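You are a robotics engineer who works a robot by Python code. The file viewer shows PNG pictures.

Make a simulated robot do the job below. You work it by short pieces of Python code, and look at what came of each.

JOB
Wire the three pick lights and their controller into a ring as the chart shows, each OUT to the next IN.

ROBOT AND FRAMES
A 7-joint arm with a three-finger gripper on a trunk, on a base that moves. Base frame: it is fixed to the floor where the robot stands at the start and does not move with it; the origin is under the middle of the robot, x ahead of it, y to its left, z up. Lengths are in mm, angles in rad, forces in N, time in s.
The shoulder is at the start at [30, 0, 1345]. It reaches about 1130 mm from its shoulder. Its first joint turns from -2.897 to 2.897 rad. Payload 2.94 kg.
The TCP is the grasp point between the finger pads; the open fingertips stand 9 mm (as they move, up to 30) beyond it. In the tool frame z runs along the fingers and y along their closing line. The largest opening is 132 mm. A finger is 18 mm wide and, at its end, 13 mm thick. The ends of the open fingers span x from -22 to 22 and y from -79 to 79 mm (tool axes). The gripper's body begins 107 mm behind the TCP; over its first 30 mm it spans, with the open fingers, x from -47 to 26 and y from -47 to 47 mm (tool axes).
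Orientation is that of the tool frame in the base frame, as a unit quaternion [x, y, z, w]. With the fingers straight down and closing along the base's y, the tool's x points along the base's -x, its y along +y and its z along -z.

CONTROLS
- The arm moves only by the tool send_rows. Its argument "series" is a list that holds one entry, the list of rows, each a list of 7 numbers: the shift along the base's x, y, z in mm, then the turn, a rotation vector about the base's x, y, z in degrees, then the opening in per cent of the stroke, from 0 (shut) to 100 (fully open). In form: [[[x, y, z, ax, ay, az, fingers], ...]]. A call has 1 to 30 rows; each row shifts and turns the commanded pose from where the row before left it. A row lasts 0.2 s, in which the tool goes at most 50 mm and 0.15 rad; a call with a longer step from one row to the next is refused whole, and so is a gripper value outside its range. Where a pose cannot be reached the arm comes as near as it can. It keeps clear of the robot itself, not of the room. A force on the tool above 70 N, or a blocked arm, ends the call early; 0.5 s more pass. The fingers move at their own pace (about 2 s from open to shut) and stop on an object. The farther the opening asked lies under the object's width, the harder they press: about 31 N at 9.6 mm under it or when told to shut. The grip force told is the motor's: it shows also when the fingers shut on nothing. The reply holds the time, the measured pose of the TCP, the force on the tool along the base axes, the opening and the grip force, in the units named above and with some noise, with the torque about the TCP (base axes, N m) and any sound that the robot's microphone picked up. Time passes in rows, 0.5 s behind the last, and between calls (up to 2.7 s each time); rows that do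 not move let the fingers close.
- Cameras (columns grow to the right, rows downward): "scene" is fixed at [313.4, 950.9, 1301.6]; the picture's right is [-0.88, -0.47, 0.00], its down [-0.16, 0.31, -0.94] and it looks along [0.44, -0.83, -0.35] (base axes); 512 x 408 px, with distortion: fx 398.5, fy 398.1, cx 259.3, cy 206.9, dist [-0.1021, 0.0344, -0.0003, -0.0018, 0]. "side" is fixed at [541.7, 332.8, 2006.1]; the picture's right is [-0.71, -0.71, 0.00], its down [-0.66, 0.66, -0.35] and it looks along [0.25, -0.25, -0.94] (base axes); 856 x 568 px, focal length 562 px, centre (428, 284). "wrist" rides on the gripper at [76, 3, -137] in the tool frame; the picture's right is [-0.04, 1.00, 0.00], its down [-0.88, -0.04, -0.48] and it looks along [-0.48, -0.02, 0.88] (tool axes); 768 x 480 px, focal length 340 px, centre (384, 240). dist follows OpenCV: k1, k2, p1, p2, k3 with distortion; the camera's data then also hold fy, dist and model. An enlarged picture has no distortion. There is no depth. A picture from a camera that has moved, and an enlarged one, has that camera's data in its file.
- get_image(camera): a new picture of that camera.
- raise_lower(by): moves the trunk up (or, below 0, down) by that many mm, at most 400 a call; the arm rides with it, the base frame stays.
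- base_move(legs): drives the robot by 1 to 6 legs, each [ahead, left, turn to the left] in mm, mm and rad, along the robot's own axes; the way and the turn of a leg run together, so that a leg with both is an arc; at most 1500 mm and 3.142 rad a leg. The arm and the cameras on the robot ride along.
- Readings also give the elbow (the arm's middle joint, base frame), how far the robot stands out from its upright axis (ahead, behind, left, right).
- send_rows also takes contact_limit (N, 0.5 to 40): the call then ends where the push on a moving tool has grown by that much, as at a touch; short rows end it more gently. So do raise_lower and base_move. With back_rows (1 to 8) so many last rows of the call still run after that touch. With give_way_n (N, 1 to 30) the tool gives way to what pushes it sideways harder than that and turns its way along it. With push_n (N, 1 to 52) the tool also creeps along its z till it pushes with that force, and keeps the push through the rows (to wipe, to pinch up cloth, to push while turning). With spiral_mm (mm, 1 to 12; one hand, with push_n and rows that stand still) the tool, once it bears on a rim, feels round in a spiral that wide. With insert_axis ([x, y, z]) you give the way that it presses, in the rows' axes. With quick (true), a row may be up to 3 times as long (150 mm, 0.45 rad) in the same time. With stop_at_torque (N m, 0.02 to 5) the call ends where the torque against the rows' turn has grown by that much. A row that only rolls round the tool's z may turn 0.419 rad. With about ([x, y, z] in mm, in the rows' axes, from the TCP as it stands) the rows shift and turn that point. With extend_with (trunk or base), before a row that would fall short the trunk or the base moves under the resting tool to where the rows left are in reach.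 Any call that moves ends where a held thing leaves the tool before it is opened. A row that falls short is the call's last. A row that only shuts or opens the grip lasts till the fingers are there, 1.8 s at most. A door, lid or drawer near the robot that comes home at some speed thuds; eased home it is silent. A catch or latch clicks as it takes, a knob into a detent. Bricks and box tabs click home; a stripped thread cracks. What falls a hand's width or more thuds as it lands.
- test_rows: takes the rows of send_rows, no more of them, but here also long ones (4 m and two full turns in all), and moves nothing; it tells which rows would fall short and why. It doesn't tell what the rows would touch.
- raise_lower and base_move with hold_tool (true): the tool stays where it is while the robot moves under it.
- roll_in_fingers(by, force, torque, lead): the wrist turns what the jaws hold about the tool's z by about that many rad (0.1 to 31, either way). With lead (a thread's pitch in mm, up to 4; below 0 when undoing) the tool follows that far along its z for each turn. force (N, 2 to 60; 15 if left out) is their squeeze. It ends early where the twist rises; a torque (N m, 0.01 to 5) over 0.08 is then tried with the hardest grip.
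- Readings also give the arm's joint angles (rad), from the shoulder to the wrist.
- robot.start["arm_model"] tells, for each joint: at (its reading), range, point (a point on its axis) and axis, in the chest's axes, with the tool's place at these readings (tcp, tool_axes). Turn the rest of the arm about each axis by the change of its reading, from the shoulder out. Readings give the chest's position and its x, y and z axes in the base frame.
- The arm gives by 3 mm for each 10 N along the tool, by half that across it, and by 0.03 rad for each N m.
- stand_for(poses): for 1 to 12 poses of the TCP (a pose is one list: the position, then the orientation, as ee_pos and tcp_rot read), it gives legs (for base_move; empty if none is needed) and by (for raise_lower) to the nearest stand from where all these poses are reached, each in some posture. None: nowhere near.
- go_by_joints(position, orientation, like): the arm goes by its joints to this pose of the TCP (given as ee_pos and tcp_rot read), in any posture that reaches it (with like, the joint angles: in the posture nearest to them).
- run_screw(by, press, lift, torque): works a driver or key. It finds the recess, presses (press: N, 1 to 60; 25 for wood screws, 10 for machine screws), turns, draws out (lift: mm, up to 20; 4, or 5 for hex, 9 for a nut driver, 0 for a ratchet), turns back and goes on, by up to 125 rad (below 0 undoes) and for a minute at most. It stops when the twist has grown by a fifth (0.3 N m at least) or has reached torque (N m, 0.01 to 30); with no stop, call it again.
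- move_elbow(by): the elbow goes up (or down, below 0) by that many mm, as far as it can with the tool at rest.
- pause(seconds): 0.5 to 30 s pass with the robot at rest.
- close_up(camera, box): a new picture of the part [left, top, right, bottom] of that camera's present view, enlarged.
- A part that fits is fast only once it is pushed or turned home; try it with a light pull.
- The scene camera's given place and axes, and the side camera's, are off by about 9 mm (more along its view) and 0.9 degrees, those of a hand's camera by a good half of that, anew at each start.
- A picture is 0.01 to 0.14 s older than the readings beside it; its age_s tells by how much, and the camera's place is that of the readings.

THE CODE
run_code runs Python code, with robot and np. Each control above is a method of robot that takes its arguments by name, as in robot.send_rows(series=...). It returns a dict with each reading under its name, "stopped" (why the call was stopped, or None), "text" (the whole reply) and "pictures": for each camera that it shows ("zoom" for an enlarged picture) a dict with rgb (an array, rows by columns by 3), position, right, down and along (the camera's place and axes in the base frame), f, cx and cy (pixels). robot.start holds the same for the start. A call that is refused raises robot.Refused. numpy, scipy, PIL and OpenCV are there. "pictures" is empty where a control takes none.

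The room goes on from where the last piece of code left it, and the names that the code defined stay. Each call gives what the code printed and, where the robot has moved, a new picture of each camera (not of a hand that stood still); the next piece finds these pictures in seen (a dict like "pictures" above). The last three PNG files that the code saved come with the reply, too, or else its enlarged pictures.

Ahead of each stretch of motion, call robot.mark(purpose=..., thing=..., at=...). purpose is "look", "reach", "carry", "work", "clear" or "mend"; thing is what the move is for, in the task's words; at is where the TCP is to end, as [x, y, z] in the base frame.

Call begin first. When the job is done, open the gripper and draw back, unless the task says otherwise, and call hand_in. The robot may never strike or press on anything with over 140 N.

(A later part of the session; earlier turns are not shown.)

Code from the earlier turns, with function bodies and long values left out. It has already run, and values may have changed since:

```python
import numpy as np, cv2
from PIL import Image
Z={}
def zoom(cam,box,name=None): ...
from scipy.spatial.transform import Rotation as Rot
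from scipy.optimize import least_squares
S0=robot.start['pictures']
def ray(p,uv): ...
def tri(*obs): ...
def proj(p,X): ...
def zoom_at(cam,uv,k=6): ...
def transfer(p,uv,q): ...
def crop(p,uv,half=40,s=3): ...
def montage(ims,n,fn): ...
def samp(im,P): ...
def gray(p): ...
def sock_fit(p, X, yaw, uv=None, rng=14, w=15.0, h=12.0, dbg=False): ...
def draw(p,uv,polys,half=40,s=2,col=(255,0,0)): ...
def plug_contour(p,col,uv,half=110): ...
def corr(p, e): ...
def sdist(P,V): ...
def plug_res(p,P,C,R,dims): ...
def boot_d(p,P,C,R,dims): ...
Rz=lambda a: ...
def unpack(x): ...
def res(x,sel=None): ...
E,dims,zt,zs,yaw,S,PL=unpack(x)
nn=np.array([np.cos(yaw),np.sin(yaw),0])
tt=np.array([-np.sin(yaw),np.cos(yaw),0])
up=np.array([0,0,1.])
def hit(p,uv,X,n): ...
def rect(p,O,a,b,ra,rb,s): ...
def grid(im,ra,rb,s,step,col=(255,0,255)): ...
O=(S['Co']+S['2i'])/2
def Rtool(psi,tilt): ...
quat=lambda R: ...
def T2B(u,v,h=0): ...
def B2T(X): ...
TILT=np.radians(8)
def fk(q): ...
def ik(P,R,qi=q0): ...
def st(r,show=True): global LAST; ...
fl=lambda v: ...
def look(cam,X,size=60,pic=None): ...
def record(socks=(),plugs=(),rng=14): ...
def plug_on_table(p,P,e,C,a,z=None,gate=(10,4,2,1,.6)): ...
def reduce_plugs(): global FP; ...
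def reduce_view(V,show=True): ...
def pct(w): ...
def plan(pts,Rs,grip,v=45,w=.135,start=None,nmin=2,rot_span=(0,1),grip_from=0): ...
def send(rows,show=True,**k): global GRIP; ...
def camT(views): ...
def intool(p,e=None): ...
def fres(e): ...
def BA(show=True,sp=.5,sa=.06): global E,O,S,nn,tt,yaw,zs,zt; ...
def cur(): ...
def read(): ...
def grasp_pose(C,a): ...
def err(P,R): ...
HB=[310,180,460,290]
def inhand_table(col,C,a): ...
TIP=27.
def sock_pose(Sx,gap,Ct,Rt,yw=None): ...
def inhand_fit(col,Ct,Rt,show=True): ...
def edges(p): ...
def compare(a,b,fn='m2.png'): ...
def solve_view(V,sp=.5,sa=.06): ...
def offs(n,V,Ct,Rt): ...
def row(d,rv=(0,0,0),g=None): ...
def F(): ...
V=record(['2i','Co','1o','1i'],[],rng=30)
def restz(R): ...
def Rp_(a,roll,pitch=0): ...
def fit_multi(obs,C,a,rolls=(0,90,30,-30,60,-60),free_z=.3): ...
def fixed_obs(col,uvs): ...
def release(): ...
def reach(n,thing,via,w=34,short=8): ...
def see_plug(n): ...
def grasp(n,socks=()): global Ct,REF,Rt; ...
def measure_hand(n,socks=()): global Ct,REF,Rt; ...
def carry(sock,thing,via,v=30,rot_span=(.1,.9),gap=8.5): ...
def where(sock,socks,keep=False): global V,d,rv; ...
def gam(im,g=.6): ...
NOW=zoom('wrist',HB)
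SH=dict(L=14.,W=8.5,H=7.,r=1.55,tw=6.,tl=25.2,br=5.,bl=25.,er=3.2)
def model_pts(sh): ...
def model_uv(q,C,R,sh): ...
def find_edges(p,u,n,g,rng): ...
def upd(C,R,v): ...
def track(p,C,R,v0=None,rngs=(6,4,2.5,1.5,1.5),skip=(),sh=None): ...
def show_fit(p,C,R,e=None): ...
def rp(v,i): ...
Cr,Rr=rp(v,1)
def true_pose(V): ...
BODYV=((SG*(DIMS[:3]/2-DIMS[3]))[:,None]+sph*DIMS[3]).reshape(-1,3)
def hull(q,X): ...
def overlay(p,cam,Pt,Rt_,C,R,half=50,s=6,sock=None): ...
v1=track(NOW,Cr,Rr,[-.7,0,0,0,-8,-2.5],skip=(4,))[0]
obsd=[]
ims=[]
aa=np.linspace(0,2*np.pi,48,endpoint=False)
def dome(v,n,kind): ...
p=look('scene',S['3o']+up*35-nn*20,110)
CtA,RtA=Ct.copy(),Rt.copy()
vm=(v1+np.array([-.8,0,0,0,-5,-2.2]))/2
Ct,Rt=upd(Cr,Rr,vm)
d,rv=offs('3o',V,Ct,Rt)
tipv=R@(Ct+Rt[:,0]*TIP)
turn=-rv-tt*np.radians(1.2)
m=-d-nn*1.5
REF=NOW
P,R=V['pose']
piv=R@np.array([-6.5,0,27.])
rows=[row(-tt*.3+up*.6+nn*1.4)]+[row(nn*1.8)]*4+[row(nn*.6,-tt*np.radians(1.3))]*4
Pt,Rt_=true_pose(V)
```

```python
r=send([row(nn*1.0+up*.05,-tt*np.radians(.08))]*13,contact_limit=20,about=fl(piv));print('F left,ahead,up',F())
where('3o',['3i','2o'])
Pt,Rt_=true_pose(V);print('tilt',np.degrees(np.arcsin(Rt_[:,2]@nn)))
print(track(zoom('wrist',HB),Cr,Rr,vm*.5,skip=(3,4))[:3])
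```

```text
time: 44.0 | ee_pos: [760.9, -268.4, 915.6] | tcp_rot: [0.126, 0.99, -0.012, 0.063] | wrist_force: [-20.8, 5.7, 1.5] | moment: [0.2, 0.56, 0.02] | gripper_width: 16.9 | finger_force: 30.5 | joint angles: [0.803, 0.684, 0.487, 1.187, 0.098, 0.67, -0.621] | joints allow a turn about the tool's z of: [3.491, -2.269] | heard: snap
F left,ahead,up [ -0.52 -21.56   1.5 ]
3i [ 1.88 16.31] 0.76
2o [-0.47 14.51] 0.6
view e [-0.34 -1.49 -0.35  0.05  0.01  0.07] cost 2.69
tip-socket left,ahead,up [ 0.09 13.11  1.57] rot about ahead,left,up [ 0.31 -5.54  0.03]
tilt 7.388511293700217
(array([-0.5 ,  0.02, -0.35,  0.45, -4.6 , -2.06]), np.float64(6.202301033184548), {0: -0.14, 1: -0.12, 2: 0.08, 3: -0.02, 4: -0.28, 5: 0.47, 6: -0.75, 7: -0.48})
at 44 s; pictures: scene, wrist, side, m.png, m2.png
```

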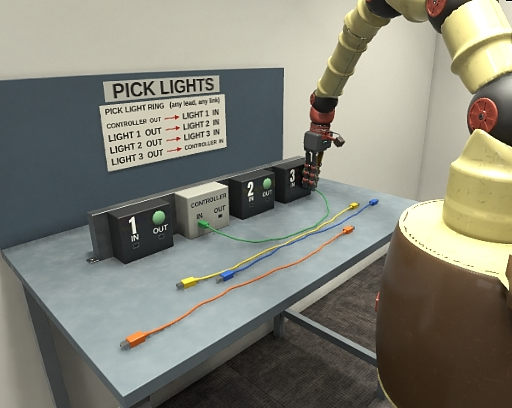

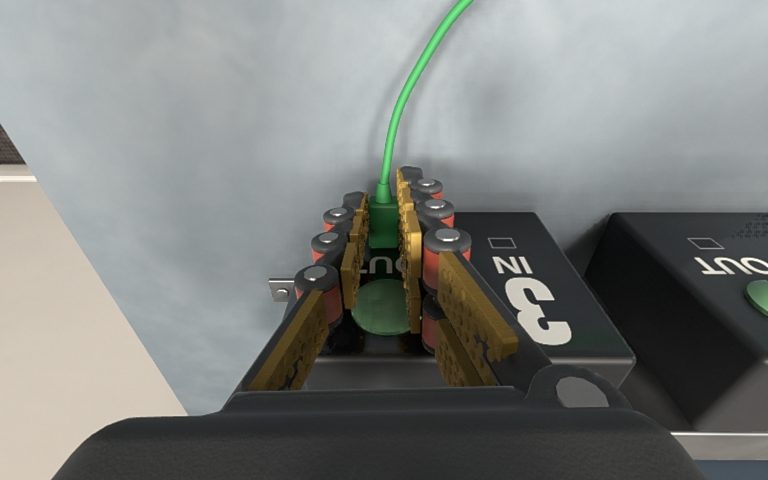

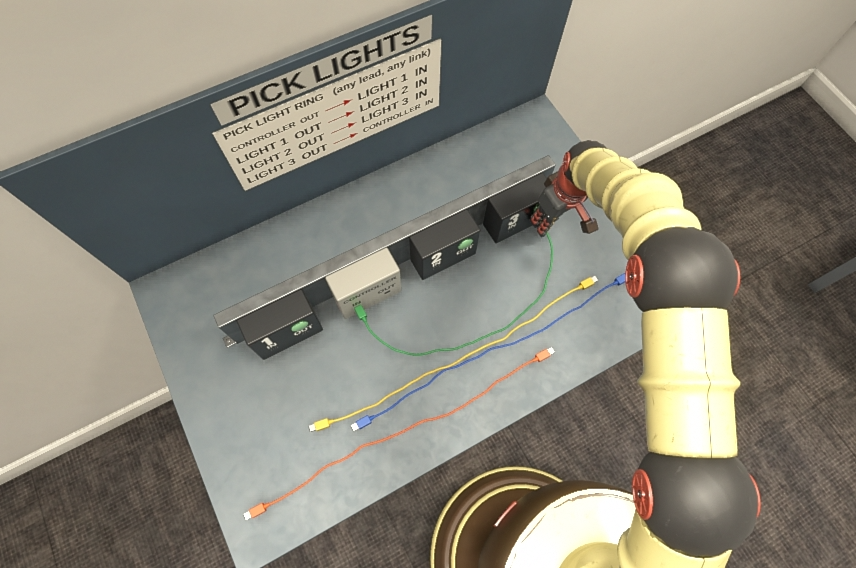

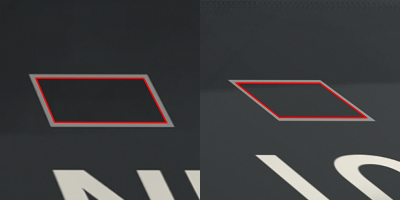

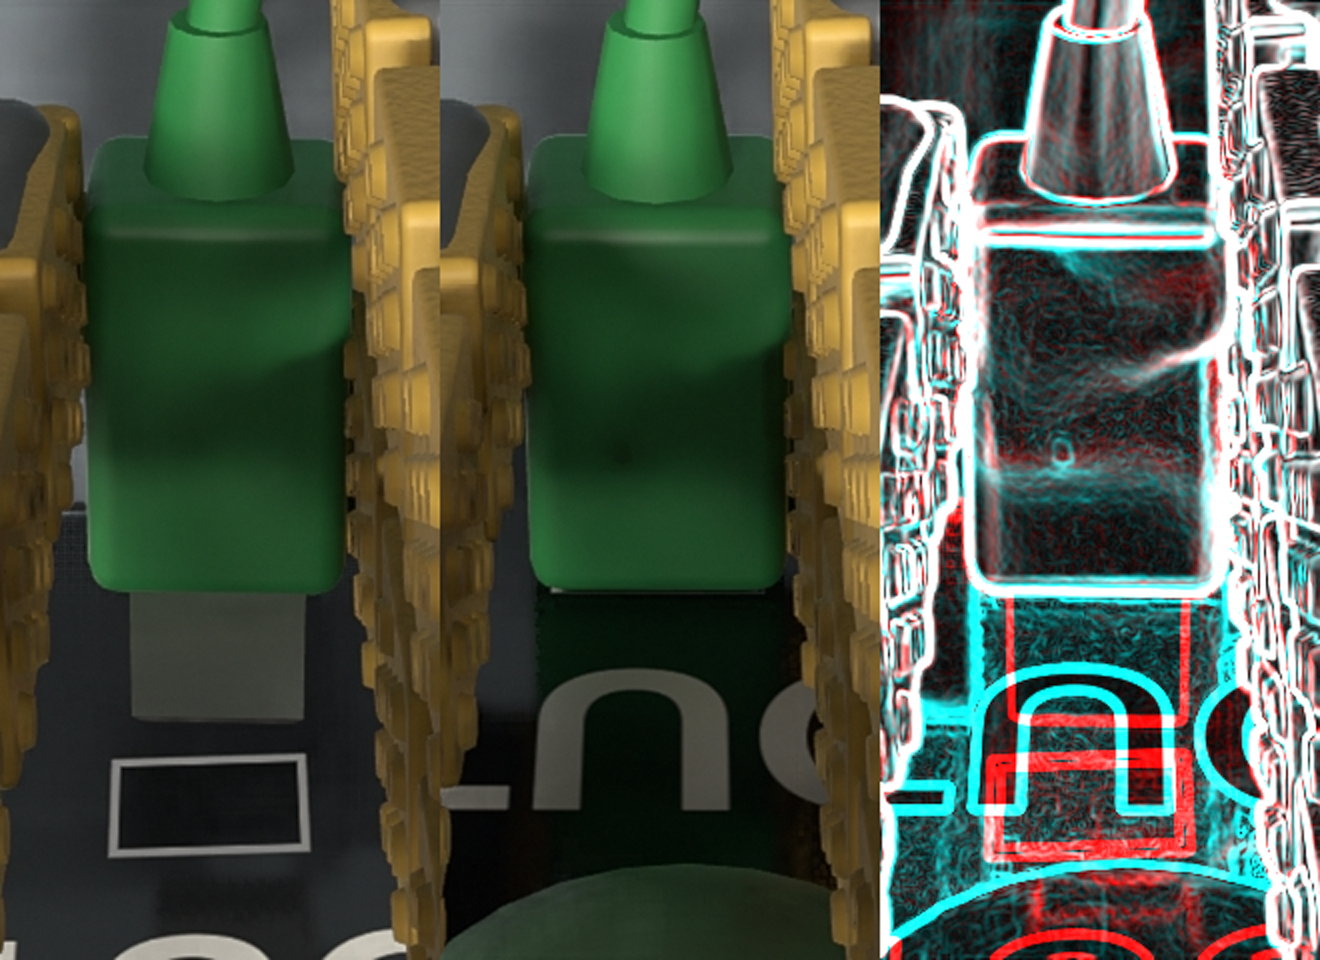

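```python
def pull(sock,socks,label,want=4.):
    back=(want-F()[1])/3.0;n=max(2,int(np.ceil(back/2.2)))
    robot.mark(purpose='work',thing="light pull on the plug in "+label,at=fl(cur()[0]))
    send([row((-nn*back-up*back*.12)/n)]*n+[row([0,0,0])]*2);print('F left,ahead,up',F())
    where(sock,socks)
pull('3o',['3i','2o'],'LIGHT 3 OUT')
def topview(fn='top.png',cam='side'):
    p=robot.get_image(camera=cam)['pictures'][cam]
    p=zoom('side',[170,170,700,540]) if cam=='side' else zoom('scene',[60,150,400,380])
    im=rect(corr(p,E[cam]),O+[0,0,3],-tt,nn,(-560,560),(-380,40),1.3)
    im=grid(im,(-560,560),(-380,40),1.3,50);Image.fromarray(im).save(fn);return im
topview();
```

```text
time: 45.3 | ee_pos: [760.5, -268.2, 915.4] | tcp_rot: [0.126, 0.989, -0.015, 0.07] | wrist_force: [-6.9, 0.5, 0.4] | mean force: [-7.31, 1.43, 0.43] | moment: [0.07, 0.29, -0.02] | gripper_width: 16.9 | finger_force: 30.4 | joint angles: [0.806, 0.663, 0.501, 1.208, 0.112, 0.639, -0.639] | joints allow a turn about the tool's z of: [3.665, -2.269]
F left,ahead,up [-1.5  -6.75  0.4 ]
3i [4.45 7.48] 0.77
2o [15.79  8.46] 0.67
view e [ 0.33 -0.62  1.56  0.02 -0.06 -0.04] cost 2.79
tip-socket left,ahead,up [-0.03 12.85  2.29] rot about ahead,left,up [-0.   -6.46 -0.02]
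at 45 s; pictures: scene, wrist, side, m.png, m2.png, top.png
```

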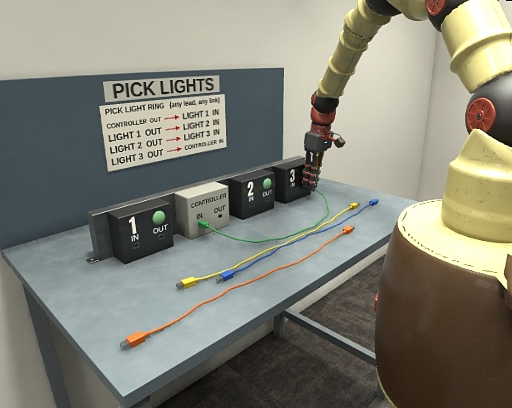

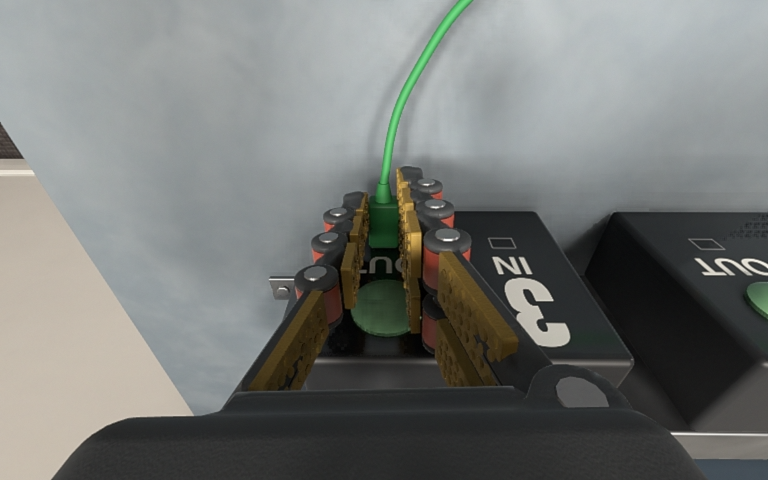

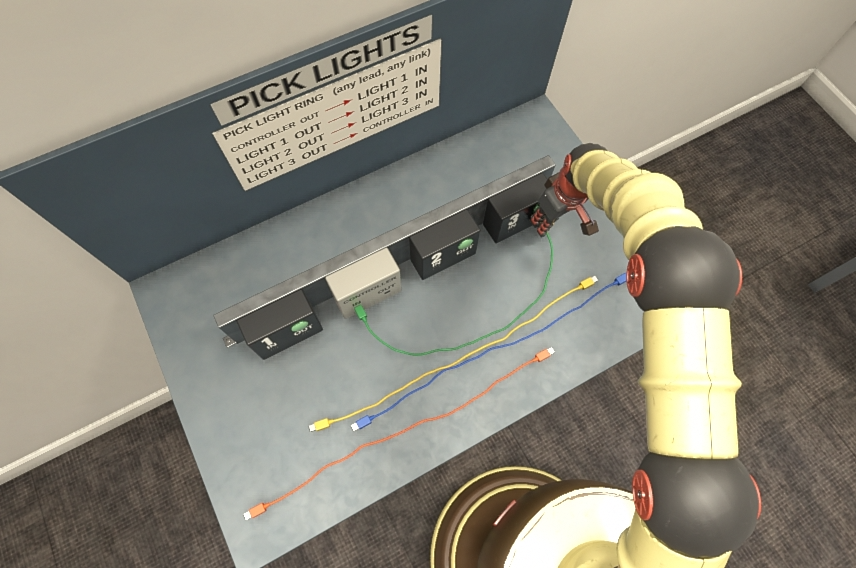

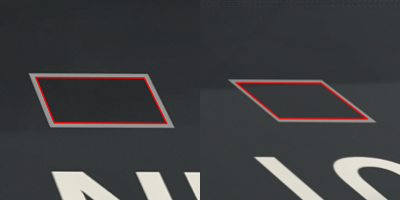

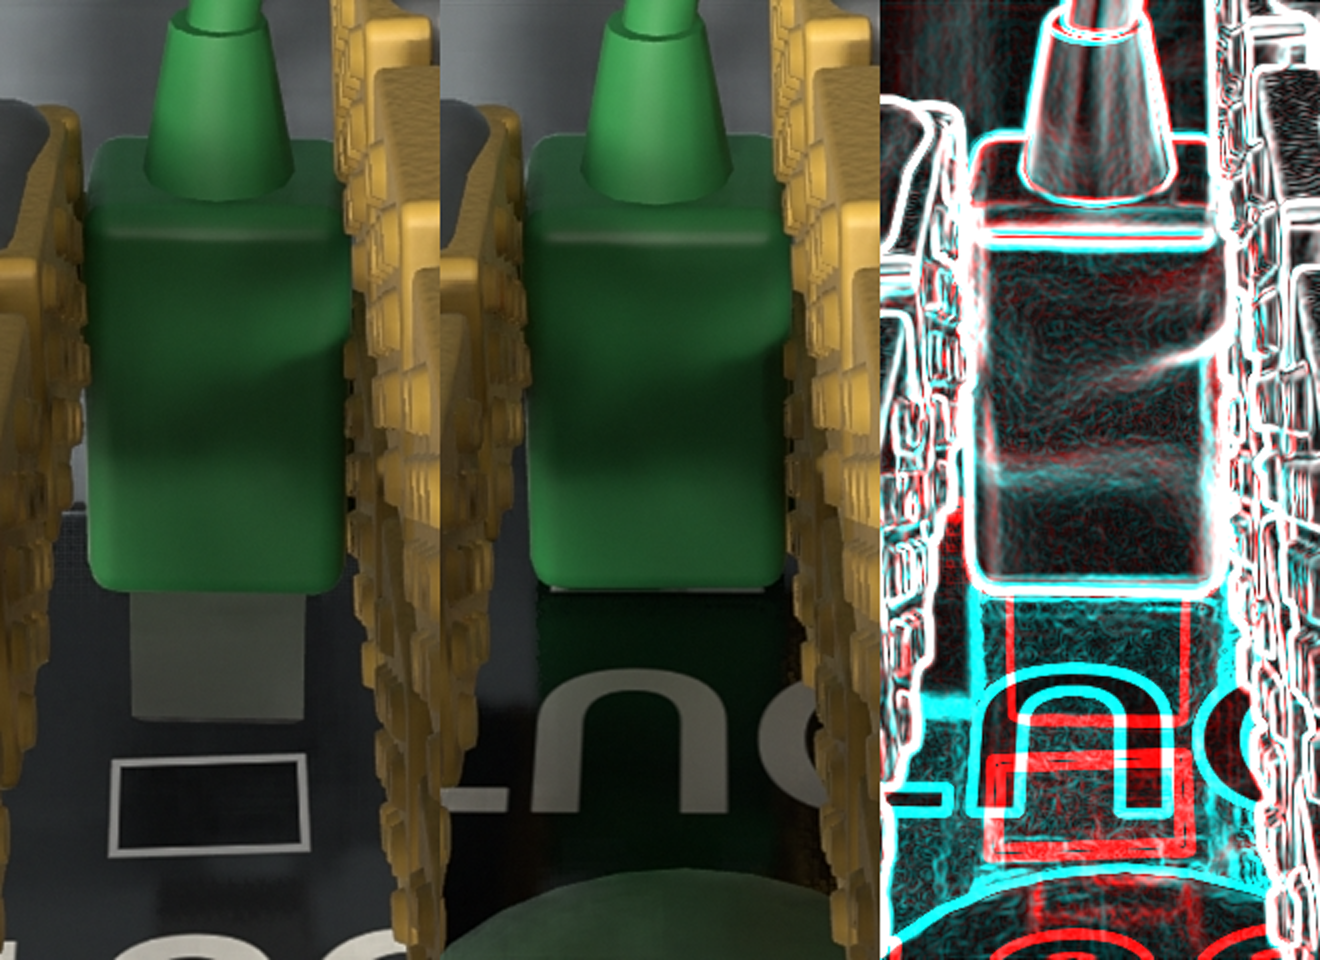

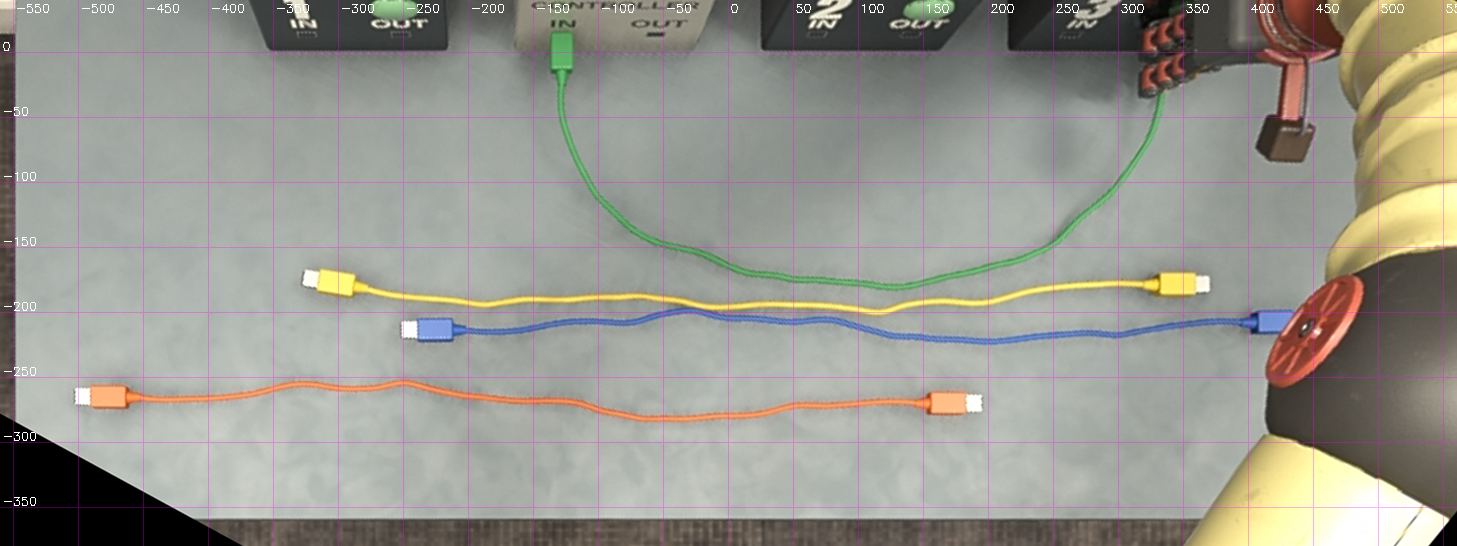

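```python
send([row(-nn*2.2,tt*np.radians(.4))]*3+[row([0,0,0])]*2,about=fl(piv));print('F left,ahead,up',F())
where('3o',['3i','2o'])
```

```text
time: 46.4 | ee_pos: [760.4, -266.8, 915.2] | tcp_rot: [0.125, 0.99, -0.015, 0.068] | wrist_force: [10.2, 0.0, -3.3] | mean force: [9.74, -1.42, -3.99] | moment: [0.03, -0.12, 0.06] | gripper_width: 16.9 | finger_force: 30.9 | joint angles: [0.808, 0.653, 0.503, 1.218, 0.106, 0.637, -0.641] | joints allow a turn about the tool's z of: [3.491, -2.269]
F left,ahead,up [ 2.93  9.77 -3.3 ]
3i [-5.28  3.94] 0.88
2o [-13.89   4.57] 0.69
view e [-0.07 -0.32 -1.16  0.01  0.05 -0.03] cost 1.43
tip-socket left,ahead,up [-0.12 12.48  2.57] rot about ahead,left,up [-0.2  -6.17  0.2 ]
at 46 s; pictures: scene, wrist, side, m.png, m2.png
```

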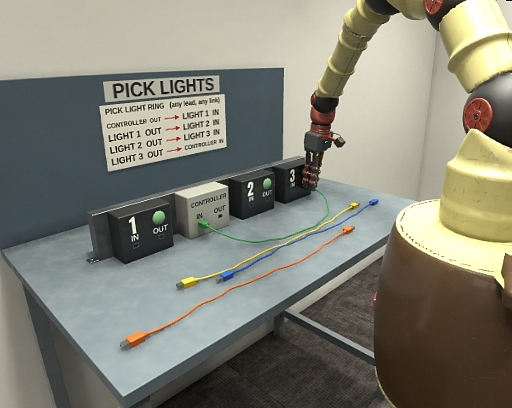

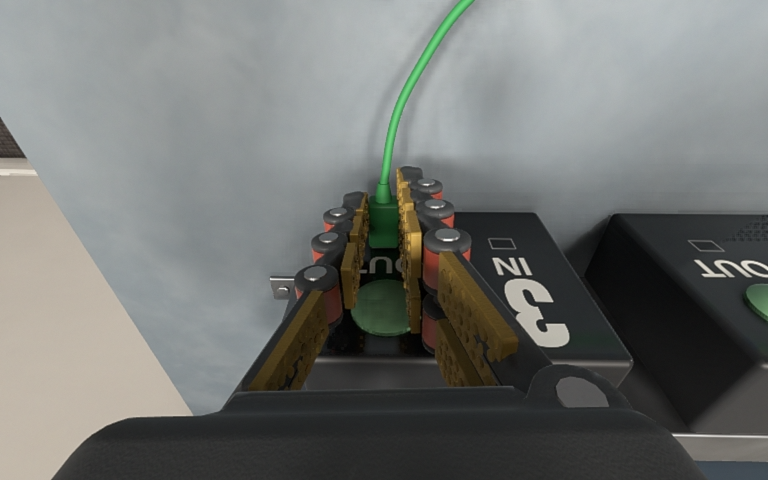

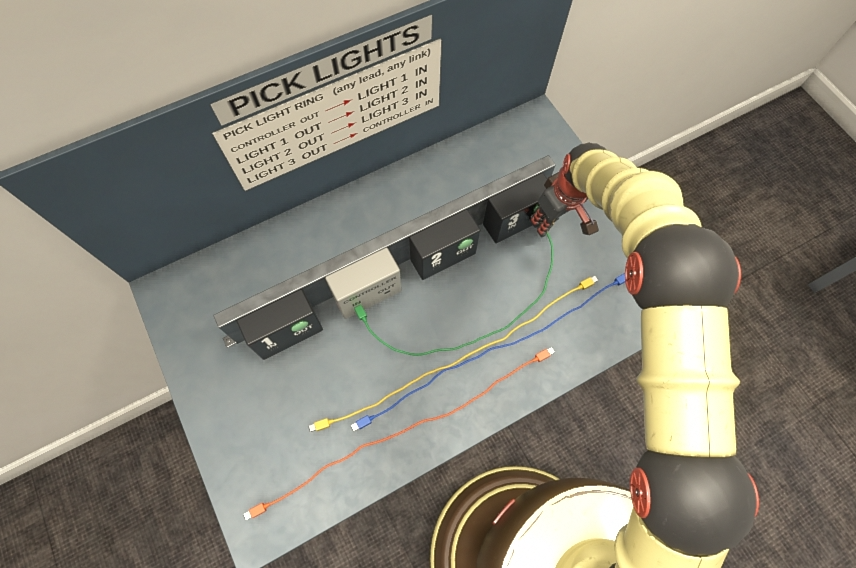

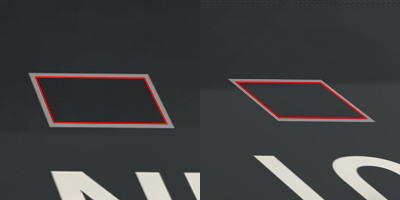

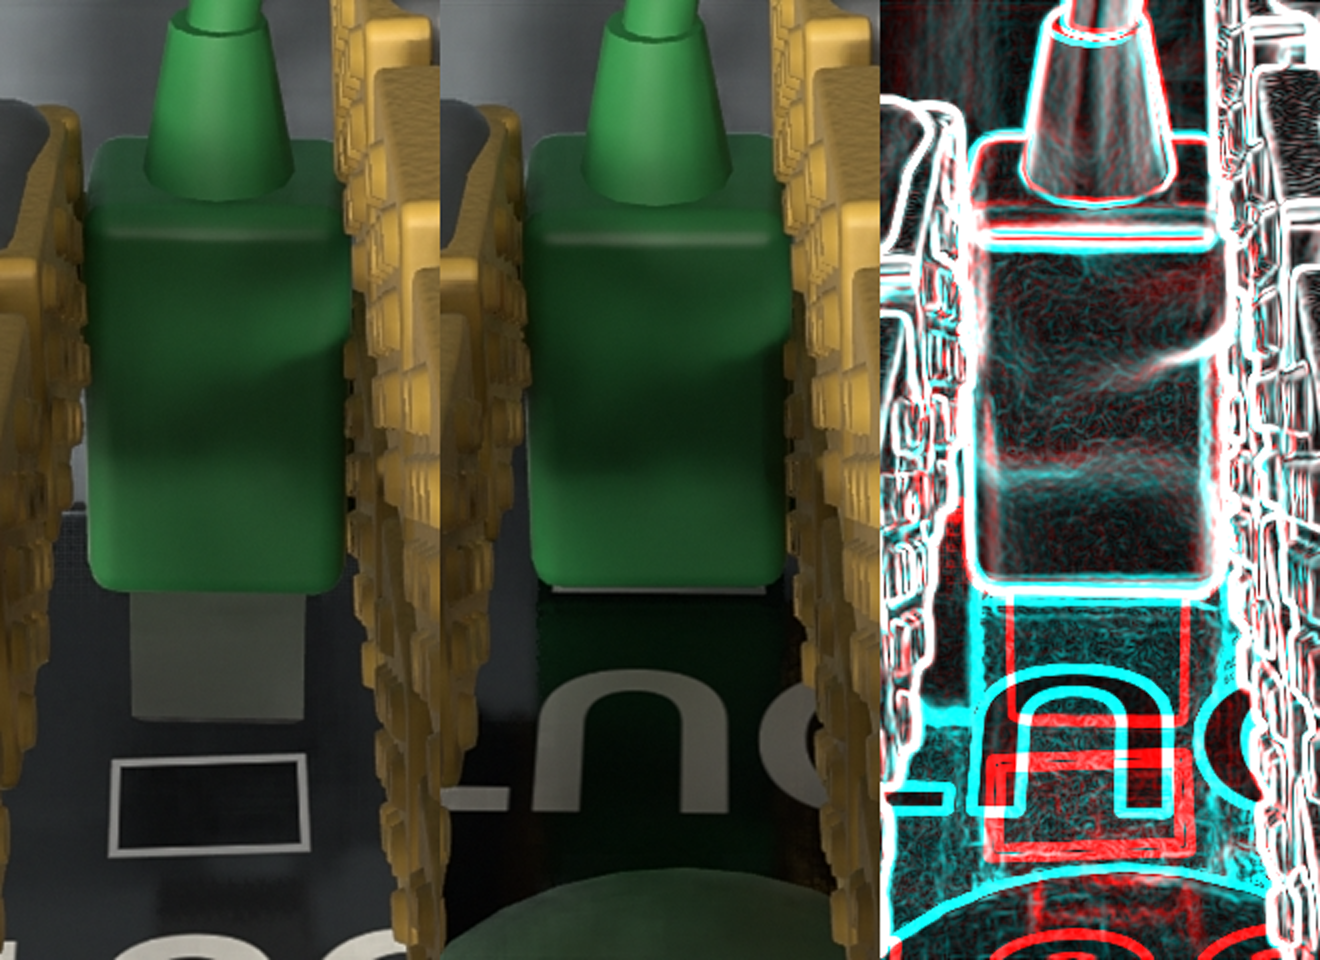

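```python
def grasp_pose(C,a): return np.r_[C[:2],zt]-Rz(a)[:,0]*11.9+up*33.6,Rtool(a,TILT)
def locate(n,uvs=None,rolls=(0,90)):
    uvs=uvs or {c:tuple(proj(corr(S0[c],E[c]),PL[n][0])[0]) for c in('scene','side')}
    obs,C=fixed_obs(n[0],uvs);b=fit_multi(obs,C,PL[n][1],rolls);PL[n]=(np.r_[b[2][0][:2],zt+7],b[3][2]);return b
locate('yR')
release()
C,a=reach('yR',"yellow lead's right plug",[T2B(324,-110,118)],w=32)
p=look('scene',S['3o']-nn*12,40);p2=look('scene',S['Ci']-nn*12,40)
def seated(p,n,cam='scene',half=60,s=5):
    q=corr(p,E[cam]);C=S[n]-nn*13.4;R=Rz(yaw);p2=dict(p);p2['rgb']=gam(p['rgb'])
    return draw(p2,proj(q,C)[0],[hull(q,C+BODYV@R.T)],half,s)
montage([seated(p,'3o'),seated(p2,'Ci')],2,'m3.png')
```

```text
0 0.097 229 [ 341.63 -180.02    6.97] [-106.78   -0.17    0.23] -0.05
90 0.22 193 [ 341.47 -180.01    6.97] [-107.19   75.48    0.  ] -2.61
time: 49.1 | ee_pos: [739.0, -261.4, 947.0] | tcp_rot: [0.125, 0.99, -0.015, 0.067] | wrist_force: [-0.2, -0.3, -0.5] | moment: [-0.06, -0.01, -0.01] | gripper_width: 33.8 | finger_force: 0.0 | joint angles: [0.824, 0.576, 0.51, 1.278, 0.106, 0.654, -0.654] | joints allow a turn about the tool's z of: [3.665, -2.269]
18 every row is in reach
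time: 53.1 | ee_pos: [611.9, -233.3, 891.9] | tcp_rot: [0.802, 0.594, -0.055, 0.041] | wrist_force: [-0.5, 0.4, -0.3] | moment: [0.0, 0.0, 0.01] | gripper_width: 31.1 | finger_force: 0.0 | joint angles: [0.867, 0.435, 0.681, 1.47, -0.248, 0.49, 1.215] | joints allow a turn about the tool's z of: [1.745, -4.189]
  err [ 0.61 -1.19  3.44] [ 0.07  0.17 -0.19]  read-cam [-0.78  0.64 -1.25]
yR moved [ 0.04 -1.87  0.  ] -0.24 fit 0.123 0.07
at 53 s; pictures: scene, wrist, side, m.png, m3.png
```

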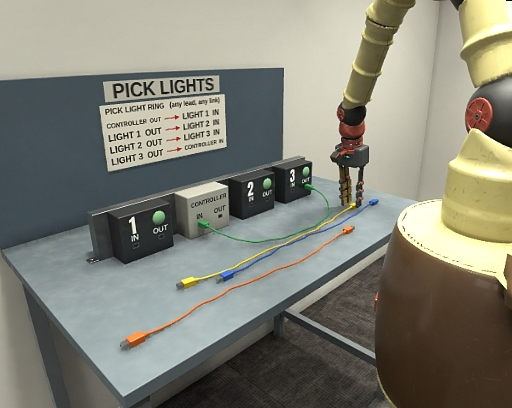

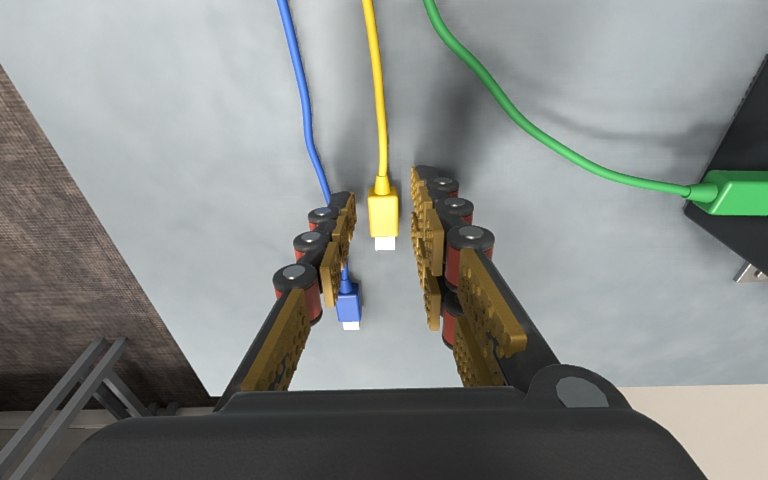

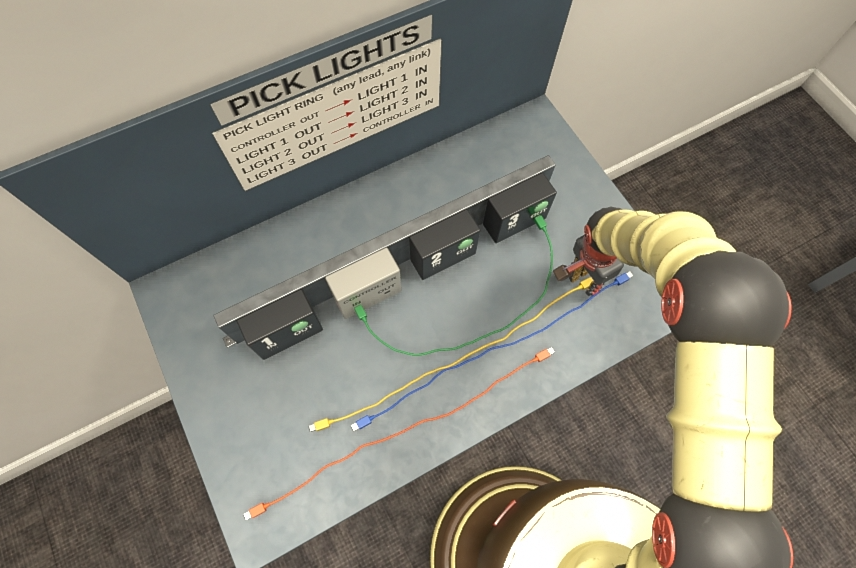

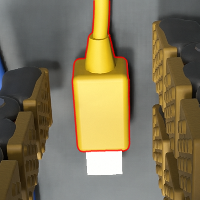

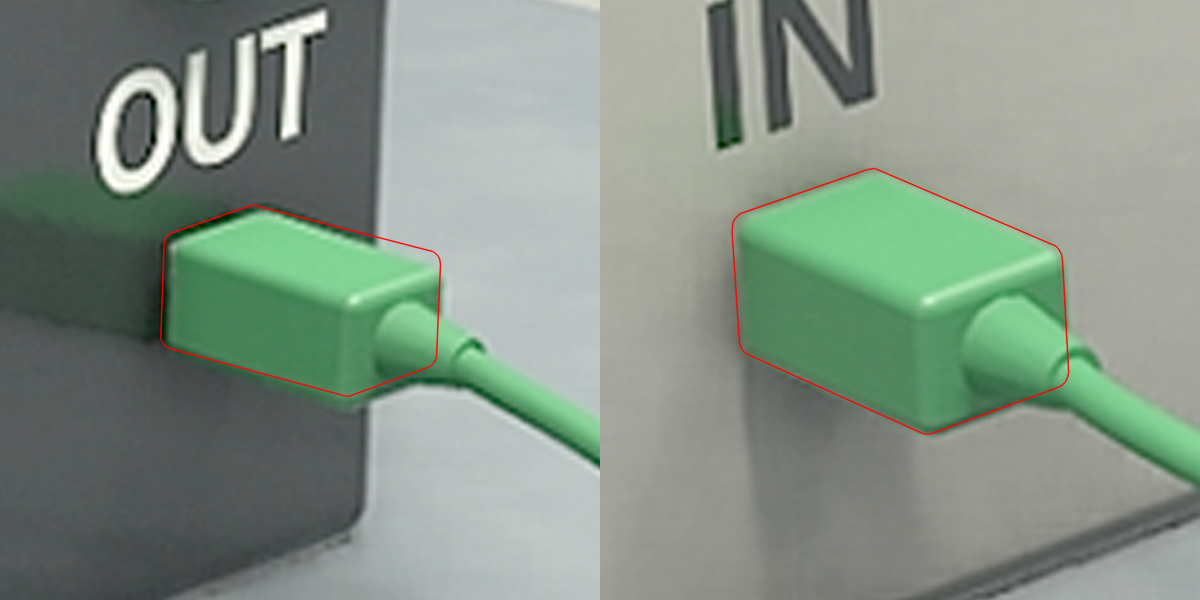

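```python
HB2=[310,168,460,278]
def track4(n,box=HB2,fn='m2.png'):
    P,R=cur();p=zoom('wrist',box);q=intool(p);C0=R.T@(PL[n][0]-P);R0=R.T@Rz(PL[n][1]);v=np.zeros(4)
    U=lambda v:upd(C0,R0,np.array([v[0],v[1],v[2],0,0,v[3]]))
    for rng in(6,3,1.5,1.5):
        u,nr,g=model_uv(q,*U(v),SH);e,m=find_edges(p,u,nr,g,rng);w=np.clip(m/.35,0,1)
        o=least_squares(lambda v:np.r_[((model_uv(q,*U(v),SH)[0]-e)*nr).sum(1)*w,v[2]*.5],v,loss='soft_l1',f_scale=.3);v=o.x
    rs=((model_uv(q,*U(v),SH)[0]-e)*nr).sum(1)
    print('edge fit',v,round(o.cost,1),{int(k):round(float(np.median(rs[g==k])),2) for k in np.unique(g)})
    C1,R1=U(v);Image.fromarray(show_fit(p,C1,R1,e)).save(fn)
    return C1,R1,P+R@C1,PL[n][1]+np.radians(v[3])
C1,R1,Cw,aw=track4('yR');print(Cw,PL['yR'])
```

```text
edge fit [-0.47  0.05  0.96 -0.  ] 5.0 {0: 0.2, 1: 0.09, 2: 0.08, 3: -0.21, 4: -0.02, 5: -0.02, 6: -0.01, 7: -0.63}
[ 608.85 -245.58  856.07] (array([ 608.67, -246.01,  855.11]), np.float64(-1.8679360604375639))
at 53 s; pictures: m2.png
```

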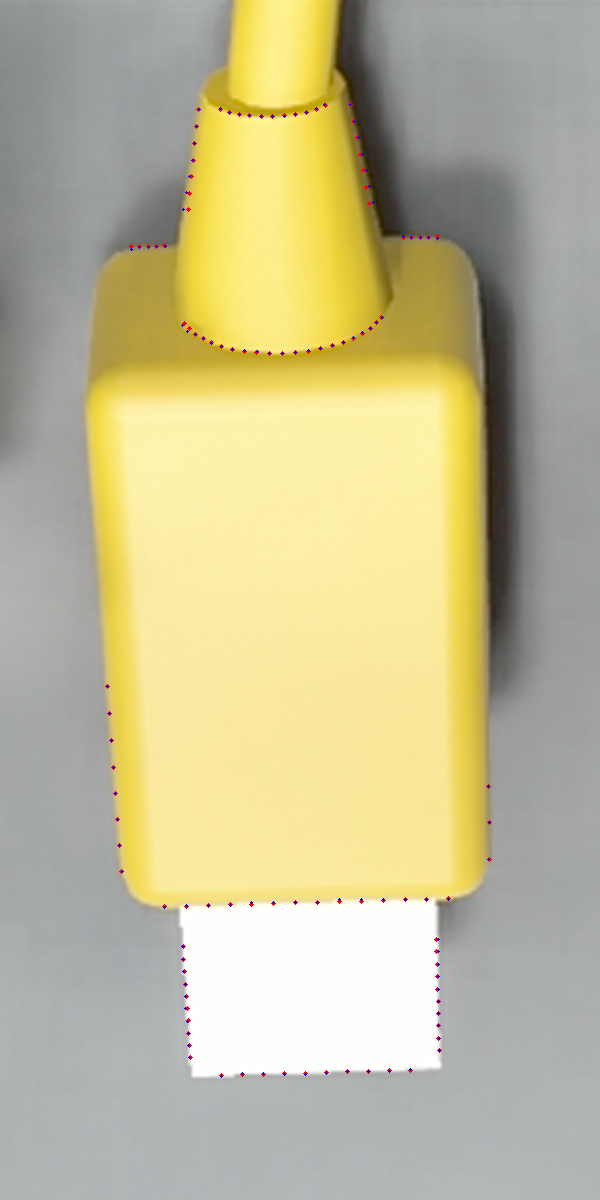

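```python
def hand_report(C,R): print('in hand',C,'fwd',(C@R[:,0]).round(2),'below',(-C@R[:,2]).round(2),'rot',np.degrees(Rot.from_matrix(Rtool(0,TILT)@R).as_rotvec()))
def descend(n,Cw,aw):
    G=Cw-Rz(aw)[:,0]*12.0+up*26.6;Rg=Rtool(aw,TILT)
    send(plan([G],Rg,pct(25),v=5))
    C1,R1,Cw,aw=track4(n,HB);hand_report(C1,R1)
    return C1,R1,Cw,aw
def close(n):
    global Ct,Rt,REF
    send([[0,0,0,0,0,0,0]])
    P,R=cur();p=zoom('wrist',HB);Pc=plug_contour(p,n[0],proj(corr(p,E['wrist']),PL[n][0])[0],300)
    PL[n]=plug_on_table(p,Pc,E['wrist'],*PL[n])[:2]
    Ct,Rt,_,_=track4(n,HB);hand_report(Ct,Rt);REF=p;compare(Z['ref_gL'],p,'m3.png')
def grasp(n,Cw,aw):
    C1,R1,Cw,aw=descend(n,Cw,aw)
    if 11.3<C1@R1[:,0]<12.65 and -C1@R1[:,2]<27.8: close(n)
    else: print('NOT CLOSED')
    return Cw,aw
Cw,aw=grasp('yR',Cw,aw)
```

```text
time: 54.3 | ee_pos: [612.6, -232.7, 881.4] | tcp_rot: [0.801, 0.595, -0.055, 0.039] | wrist_force: [1.3, 1.0, 0.8] | moment: [0.04, -0.04, 0.03] | gripper_width: 24.9 | finger_force: 0.0 | joint angles: [0.867, 0.452, 0.688, 1.461, -0.251, 0.478, 1.218] | joints allow a turn about the tool's z of: [1.745, -4.189]
edge fit [-0.96 -0.43 -0.5   0.18] 5.6 {0: 0.29, 1: 0.19, 2: 0.0, 3: -0.17, 4: -0.09, 5: 0.04, 6: -0.0, 7: -0.78}
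in hand [-8.79  0.28 28.72] fwd 12.64 below 27.25 rot [ 0.17 -0.14 -0.08]
time: 55.3 | ee_pos: [611.5, -232.4, 880.8] | tcp_rot: [0.801, 0.594, -0.055, 0.042] | wrist_force: [0.1, -0.8, 0.2] | mean force: [0.25, 0.49, 1.45] | moment: [-0.02, -0.03, 0.02] | gripper_width: 16.9 | finger_force: 30.8 | joint angles: [0.867, 0.45, 0.689, 1.463, -0.251, 0.473, 1.218] | joints allow a turn about the tool's z of: [1.745, -4.189]
edge fit [-0.48  0.21  0.82 -0.52] 6.6 {0: 0.57, 1: 0.27, 2: 0.17, 3: -0.17, 4: -0.2, 5: 0.08, 6: 0.03, 7: -0.76}
in hand [-8.03 -0.14 27.67] fwd 11.79 below 26.29 rot [ 0.04 -0.03  0.04]
at 55 s; pictures: scene, wrist, side, m2.png, m3.png
```

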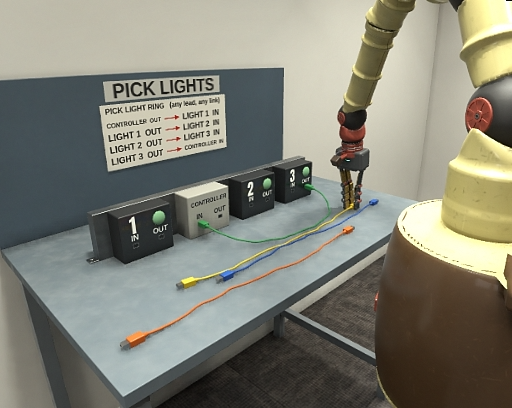

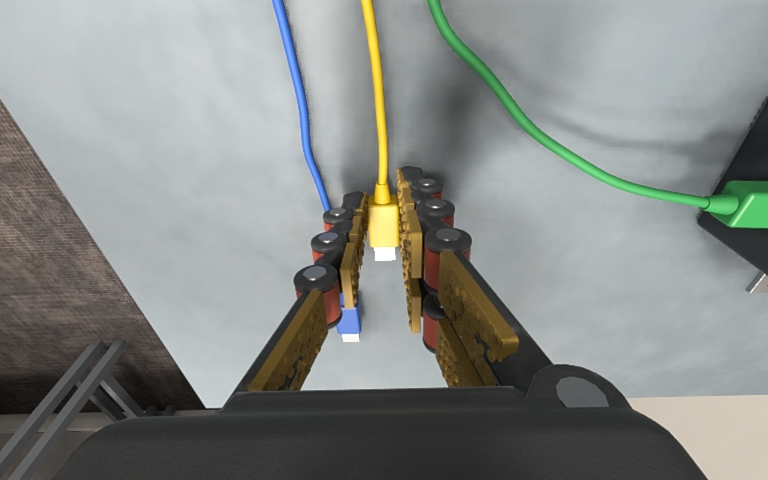

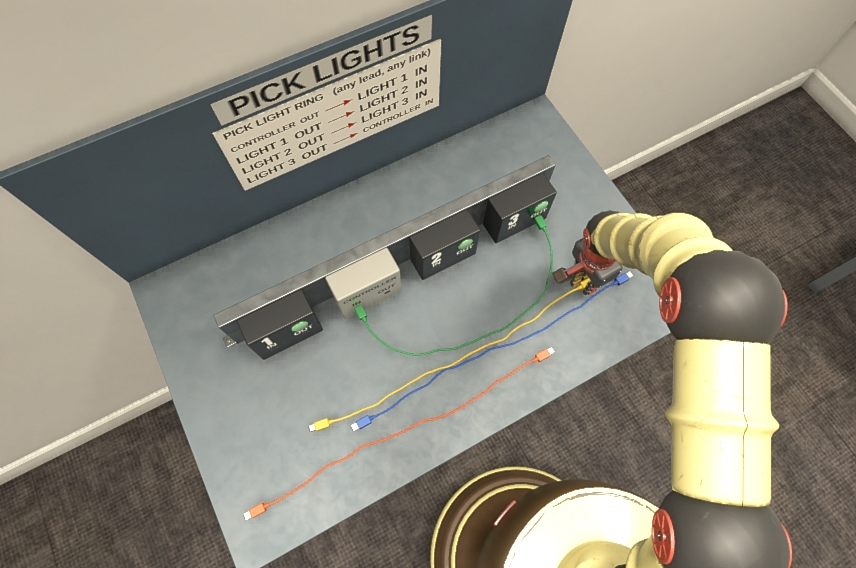

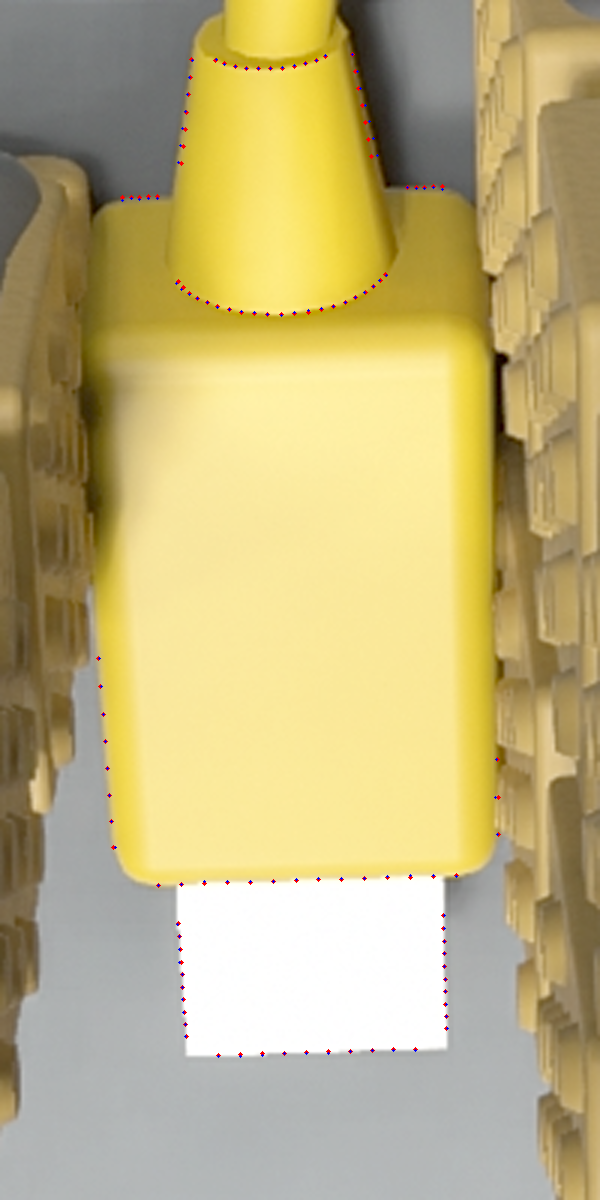

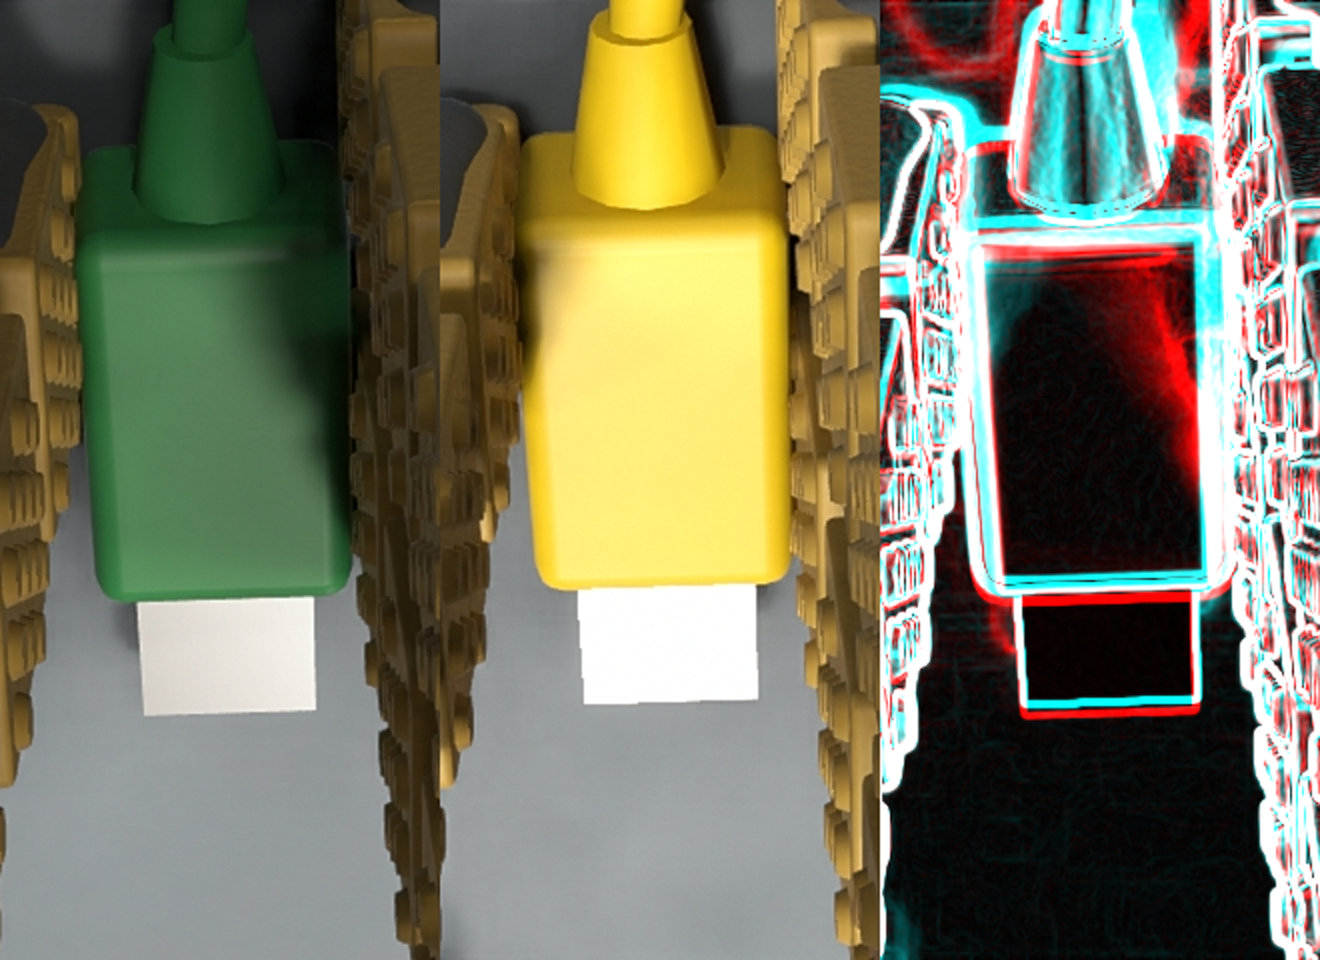

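```python
carry('2i',"yellow lead's right plug to LIGHT 2 IN",[T2B(322,-174,68),T2B(280,-150,112),T2B(170,-108,120),T2B(88,-80,92)],v=32,rot_span=(.06,.9))
where('2i',['2o','2i','Co','3i'],True)
print(track(zoom('wrist',HB),Ct,Rt)[:3])
```

```text
17 every row is in reach
time: 59.2 | ee_pos: [815.6, -12.0, 913.5] | tcp_rot: [0.145, 0.987, -0.006, 0.066] | wrist_force: [0.0, 0.8, -1.1] | moment: [0.0, -0.03, 0.01] | gripper_width: 16.9 | finger_force: 30.8 | joint angles: [0.428, 0.433, 0.628, 1.485, 0.059, 0.463, -0.188] | joints allow a turn about the tool's z of: [3.142, -2.793]
  err [-0.51  1.77 -0.25] [0.56 0.2  0.04]  read-cam [-0.62 -1.44 -0.34]
2o [7.8  5.23] 0.78
2i [7.96 5.83] 0.94
Co [9.03 6.01] 0.89
3i [8.71 4.15] 0.86
view e [-0.63 -0.5   0.06  0.02 -0.06 -0.03] cost 1.48
tip-socket left,ahead,up [  0.99 -10.11  -0.88] rot about ahead,left,up [0.42 0.37 0.03]
(array([ 0.03, -0.07, -0.06, -0.42, -0.18, -0.46]), np.float64(4.445287733194371), {0: 0.35, 1: 0.02, 2: -0.18, 3: -0.03, 4: 0.01, 5: 0.0, 6: -0.04, 7: -0.13})
at 59 s; pictures: scene, wrist, side, m.png, m2.png
```

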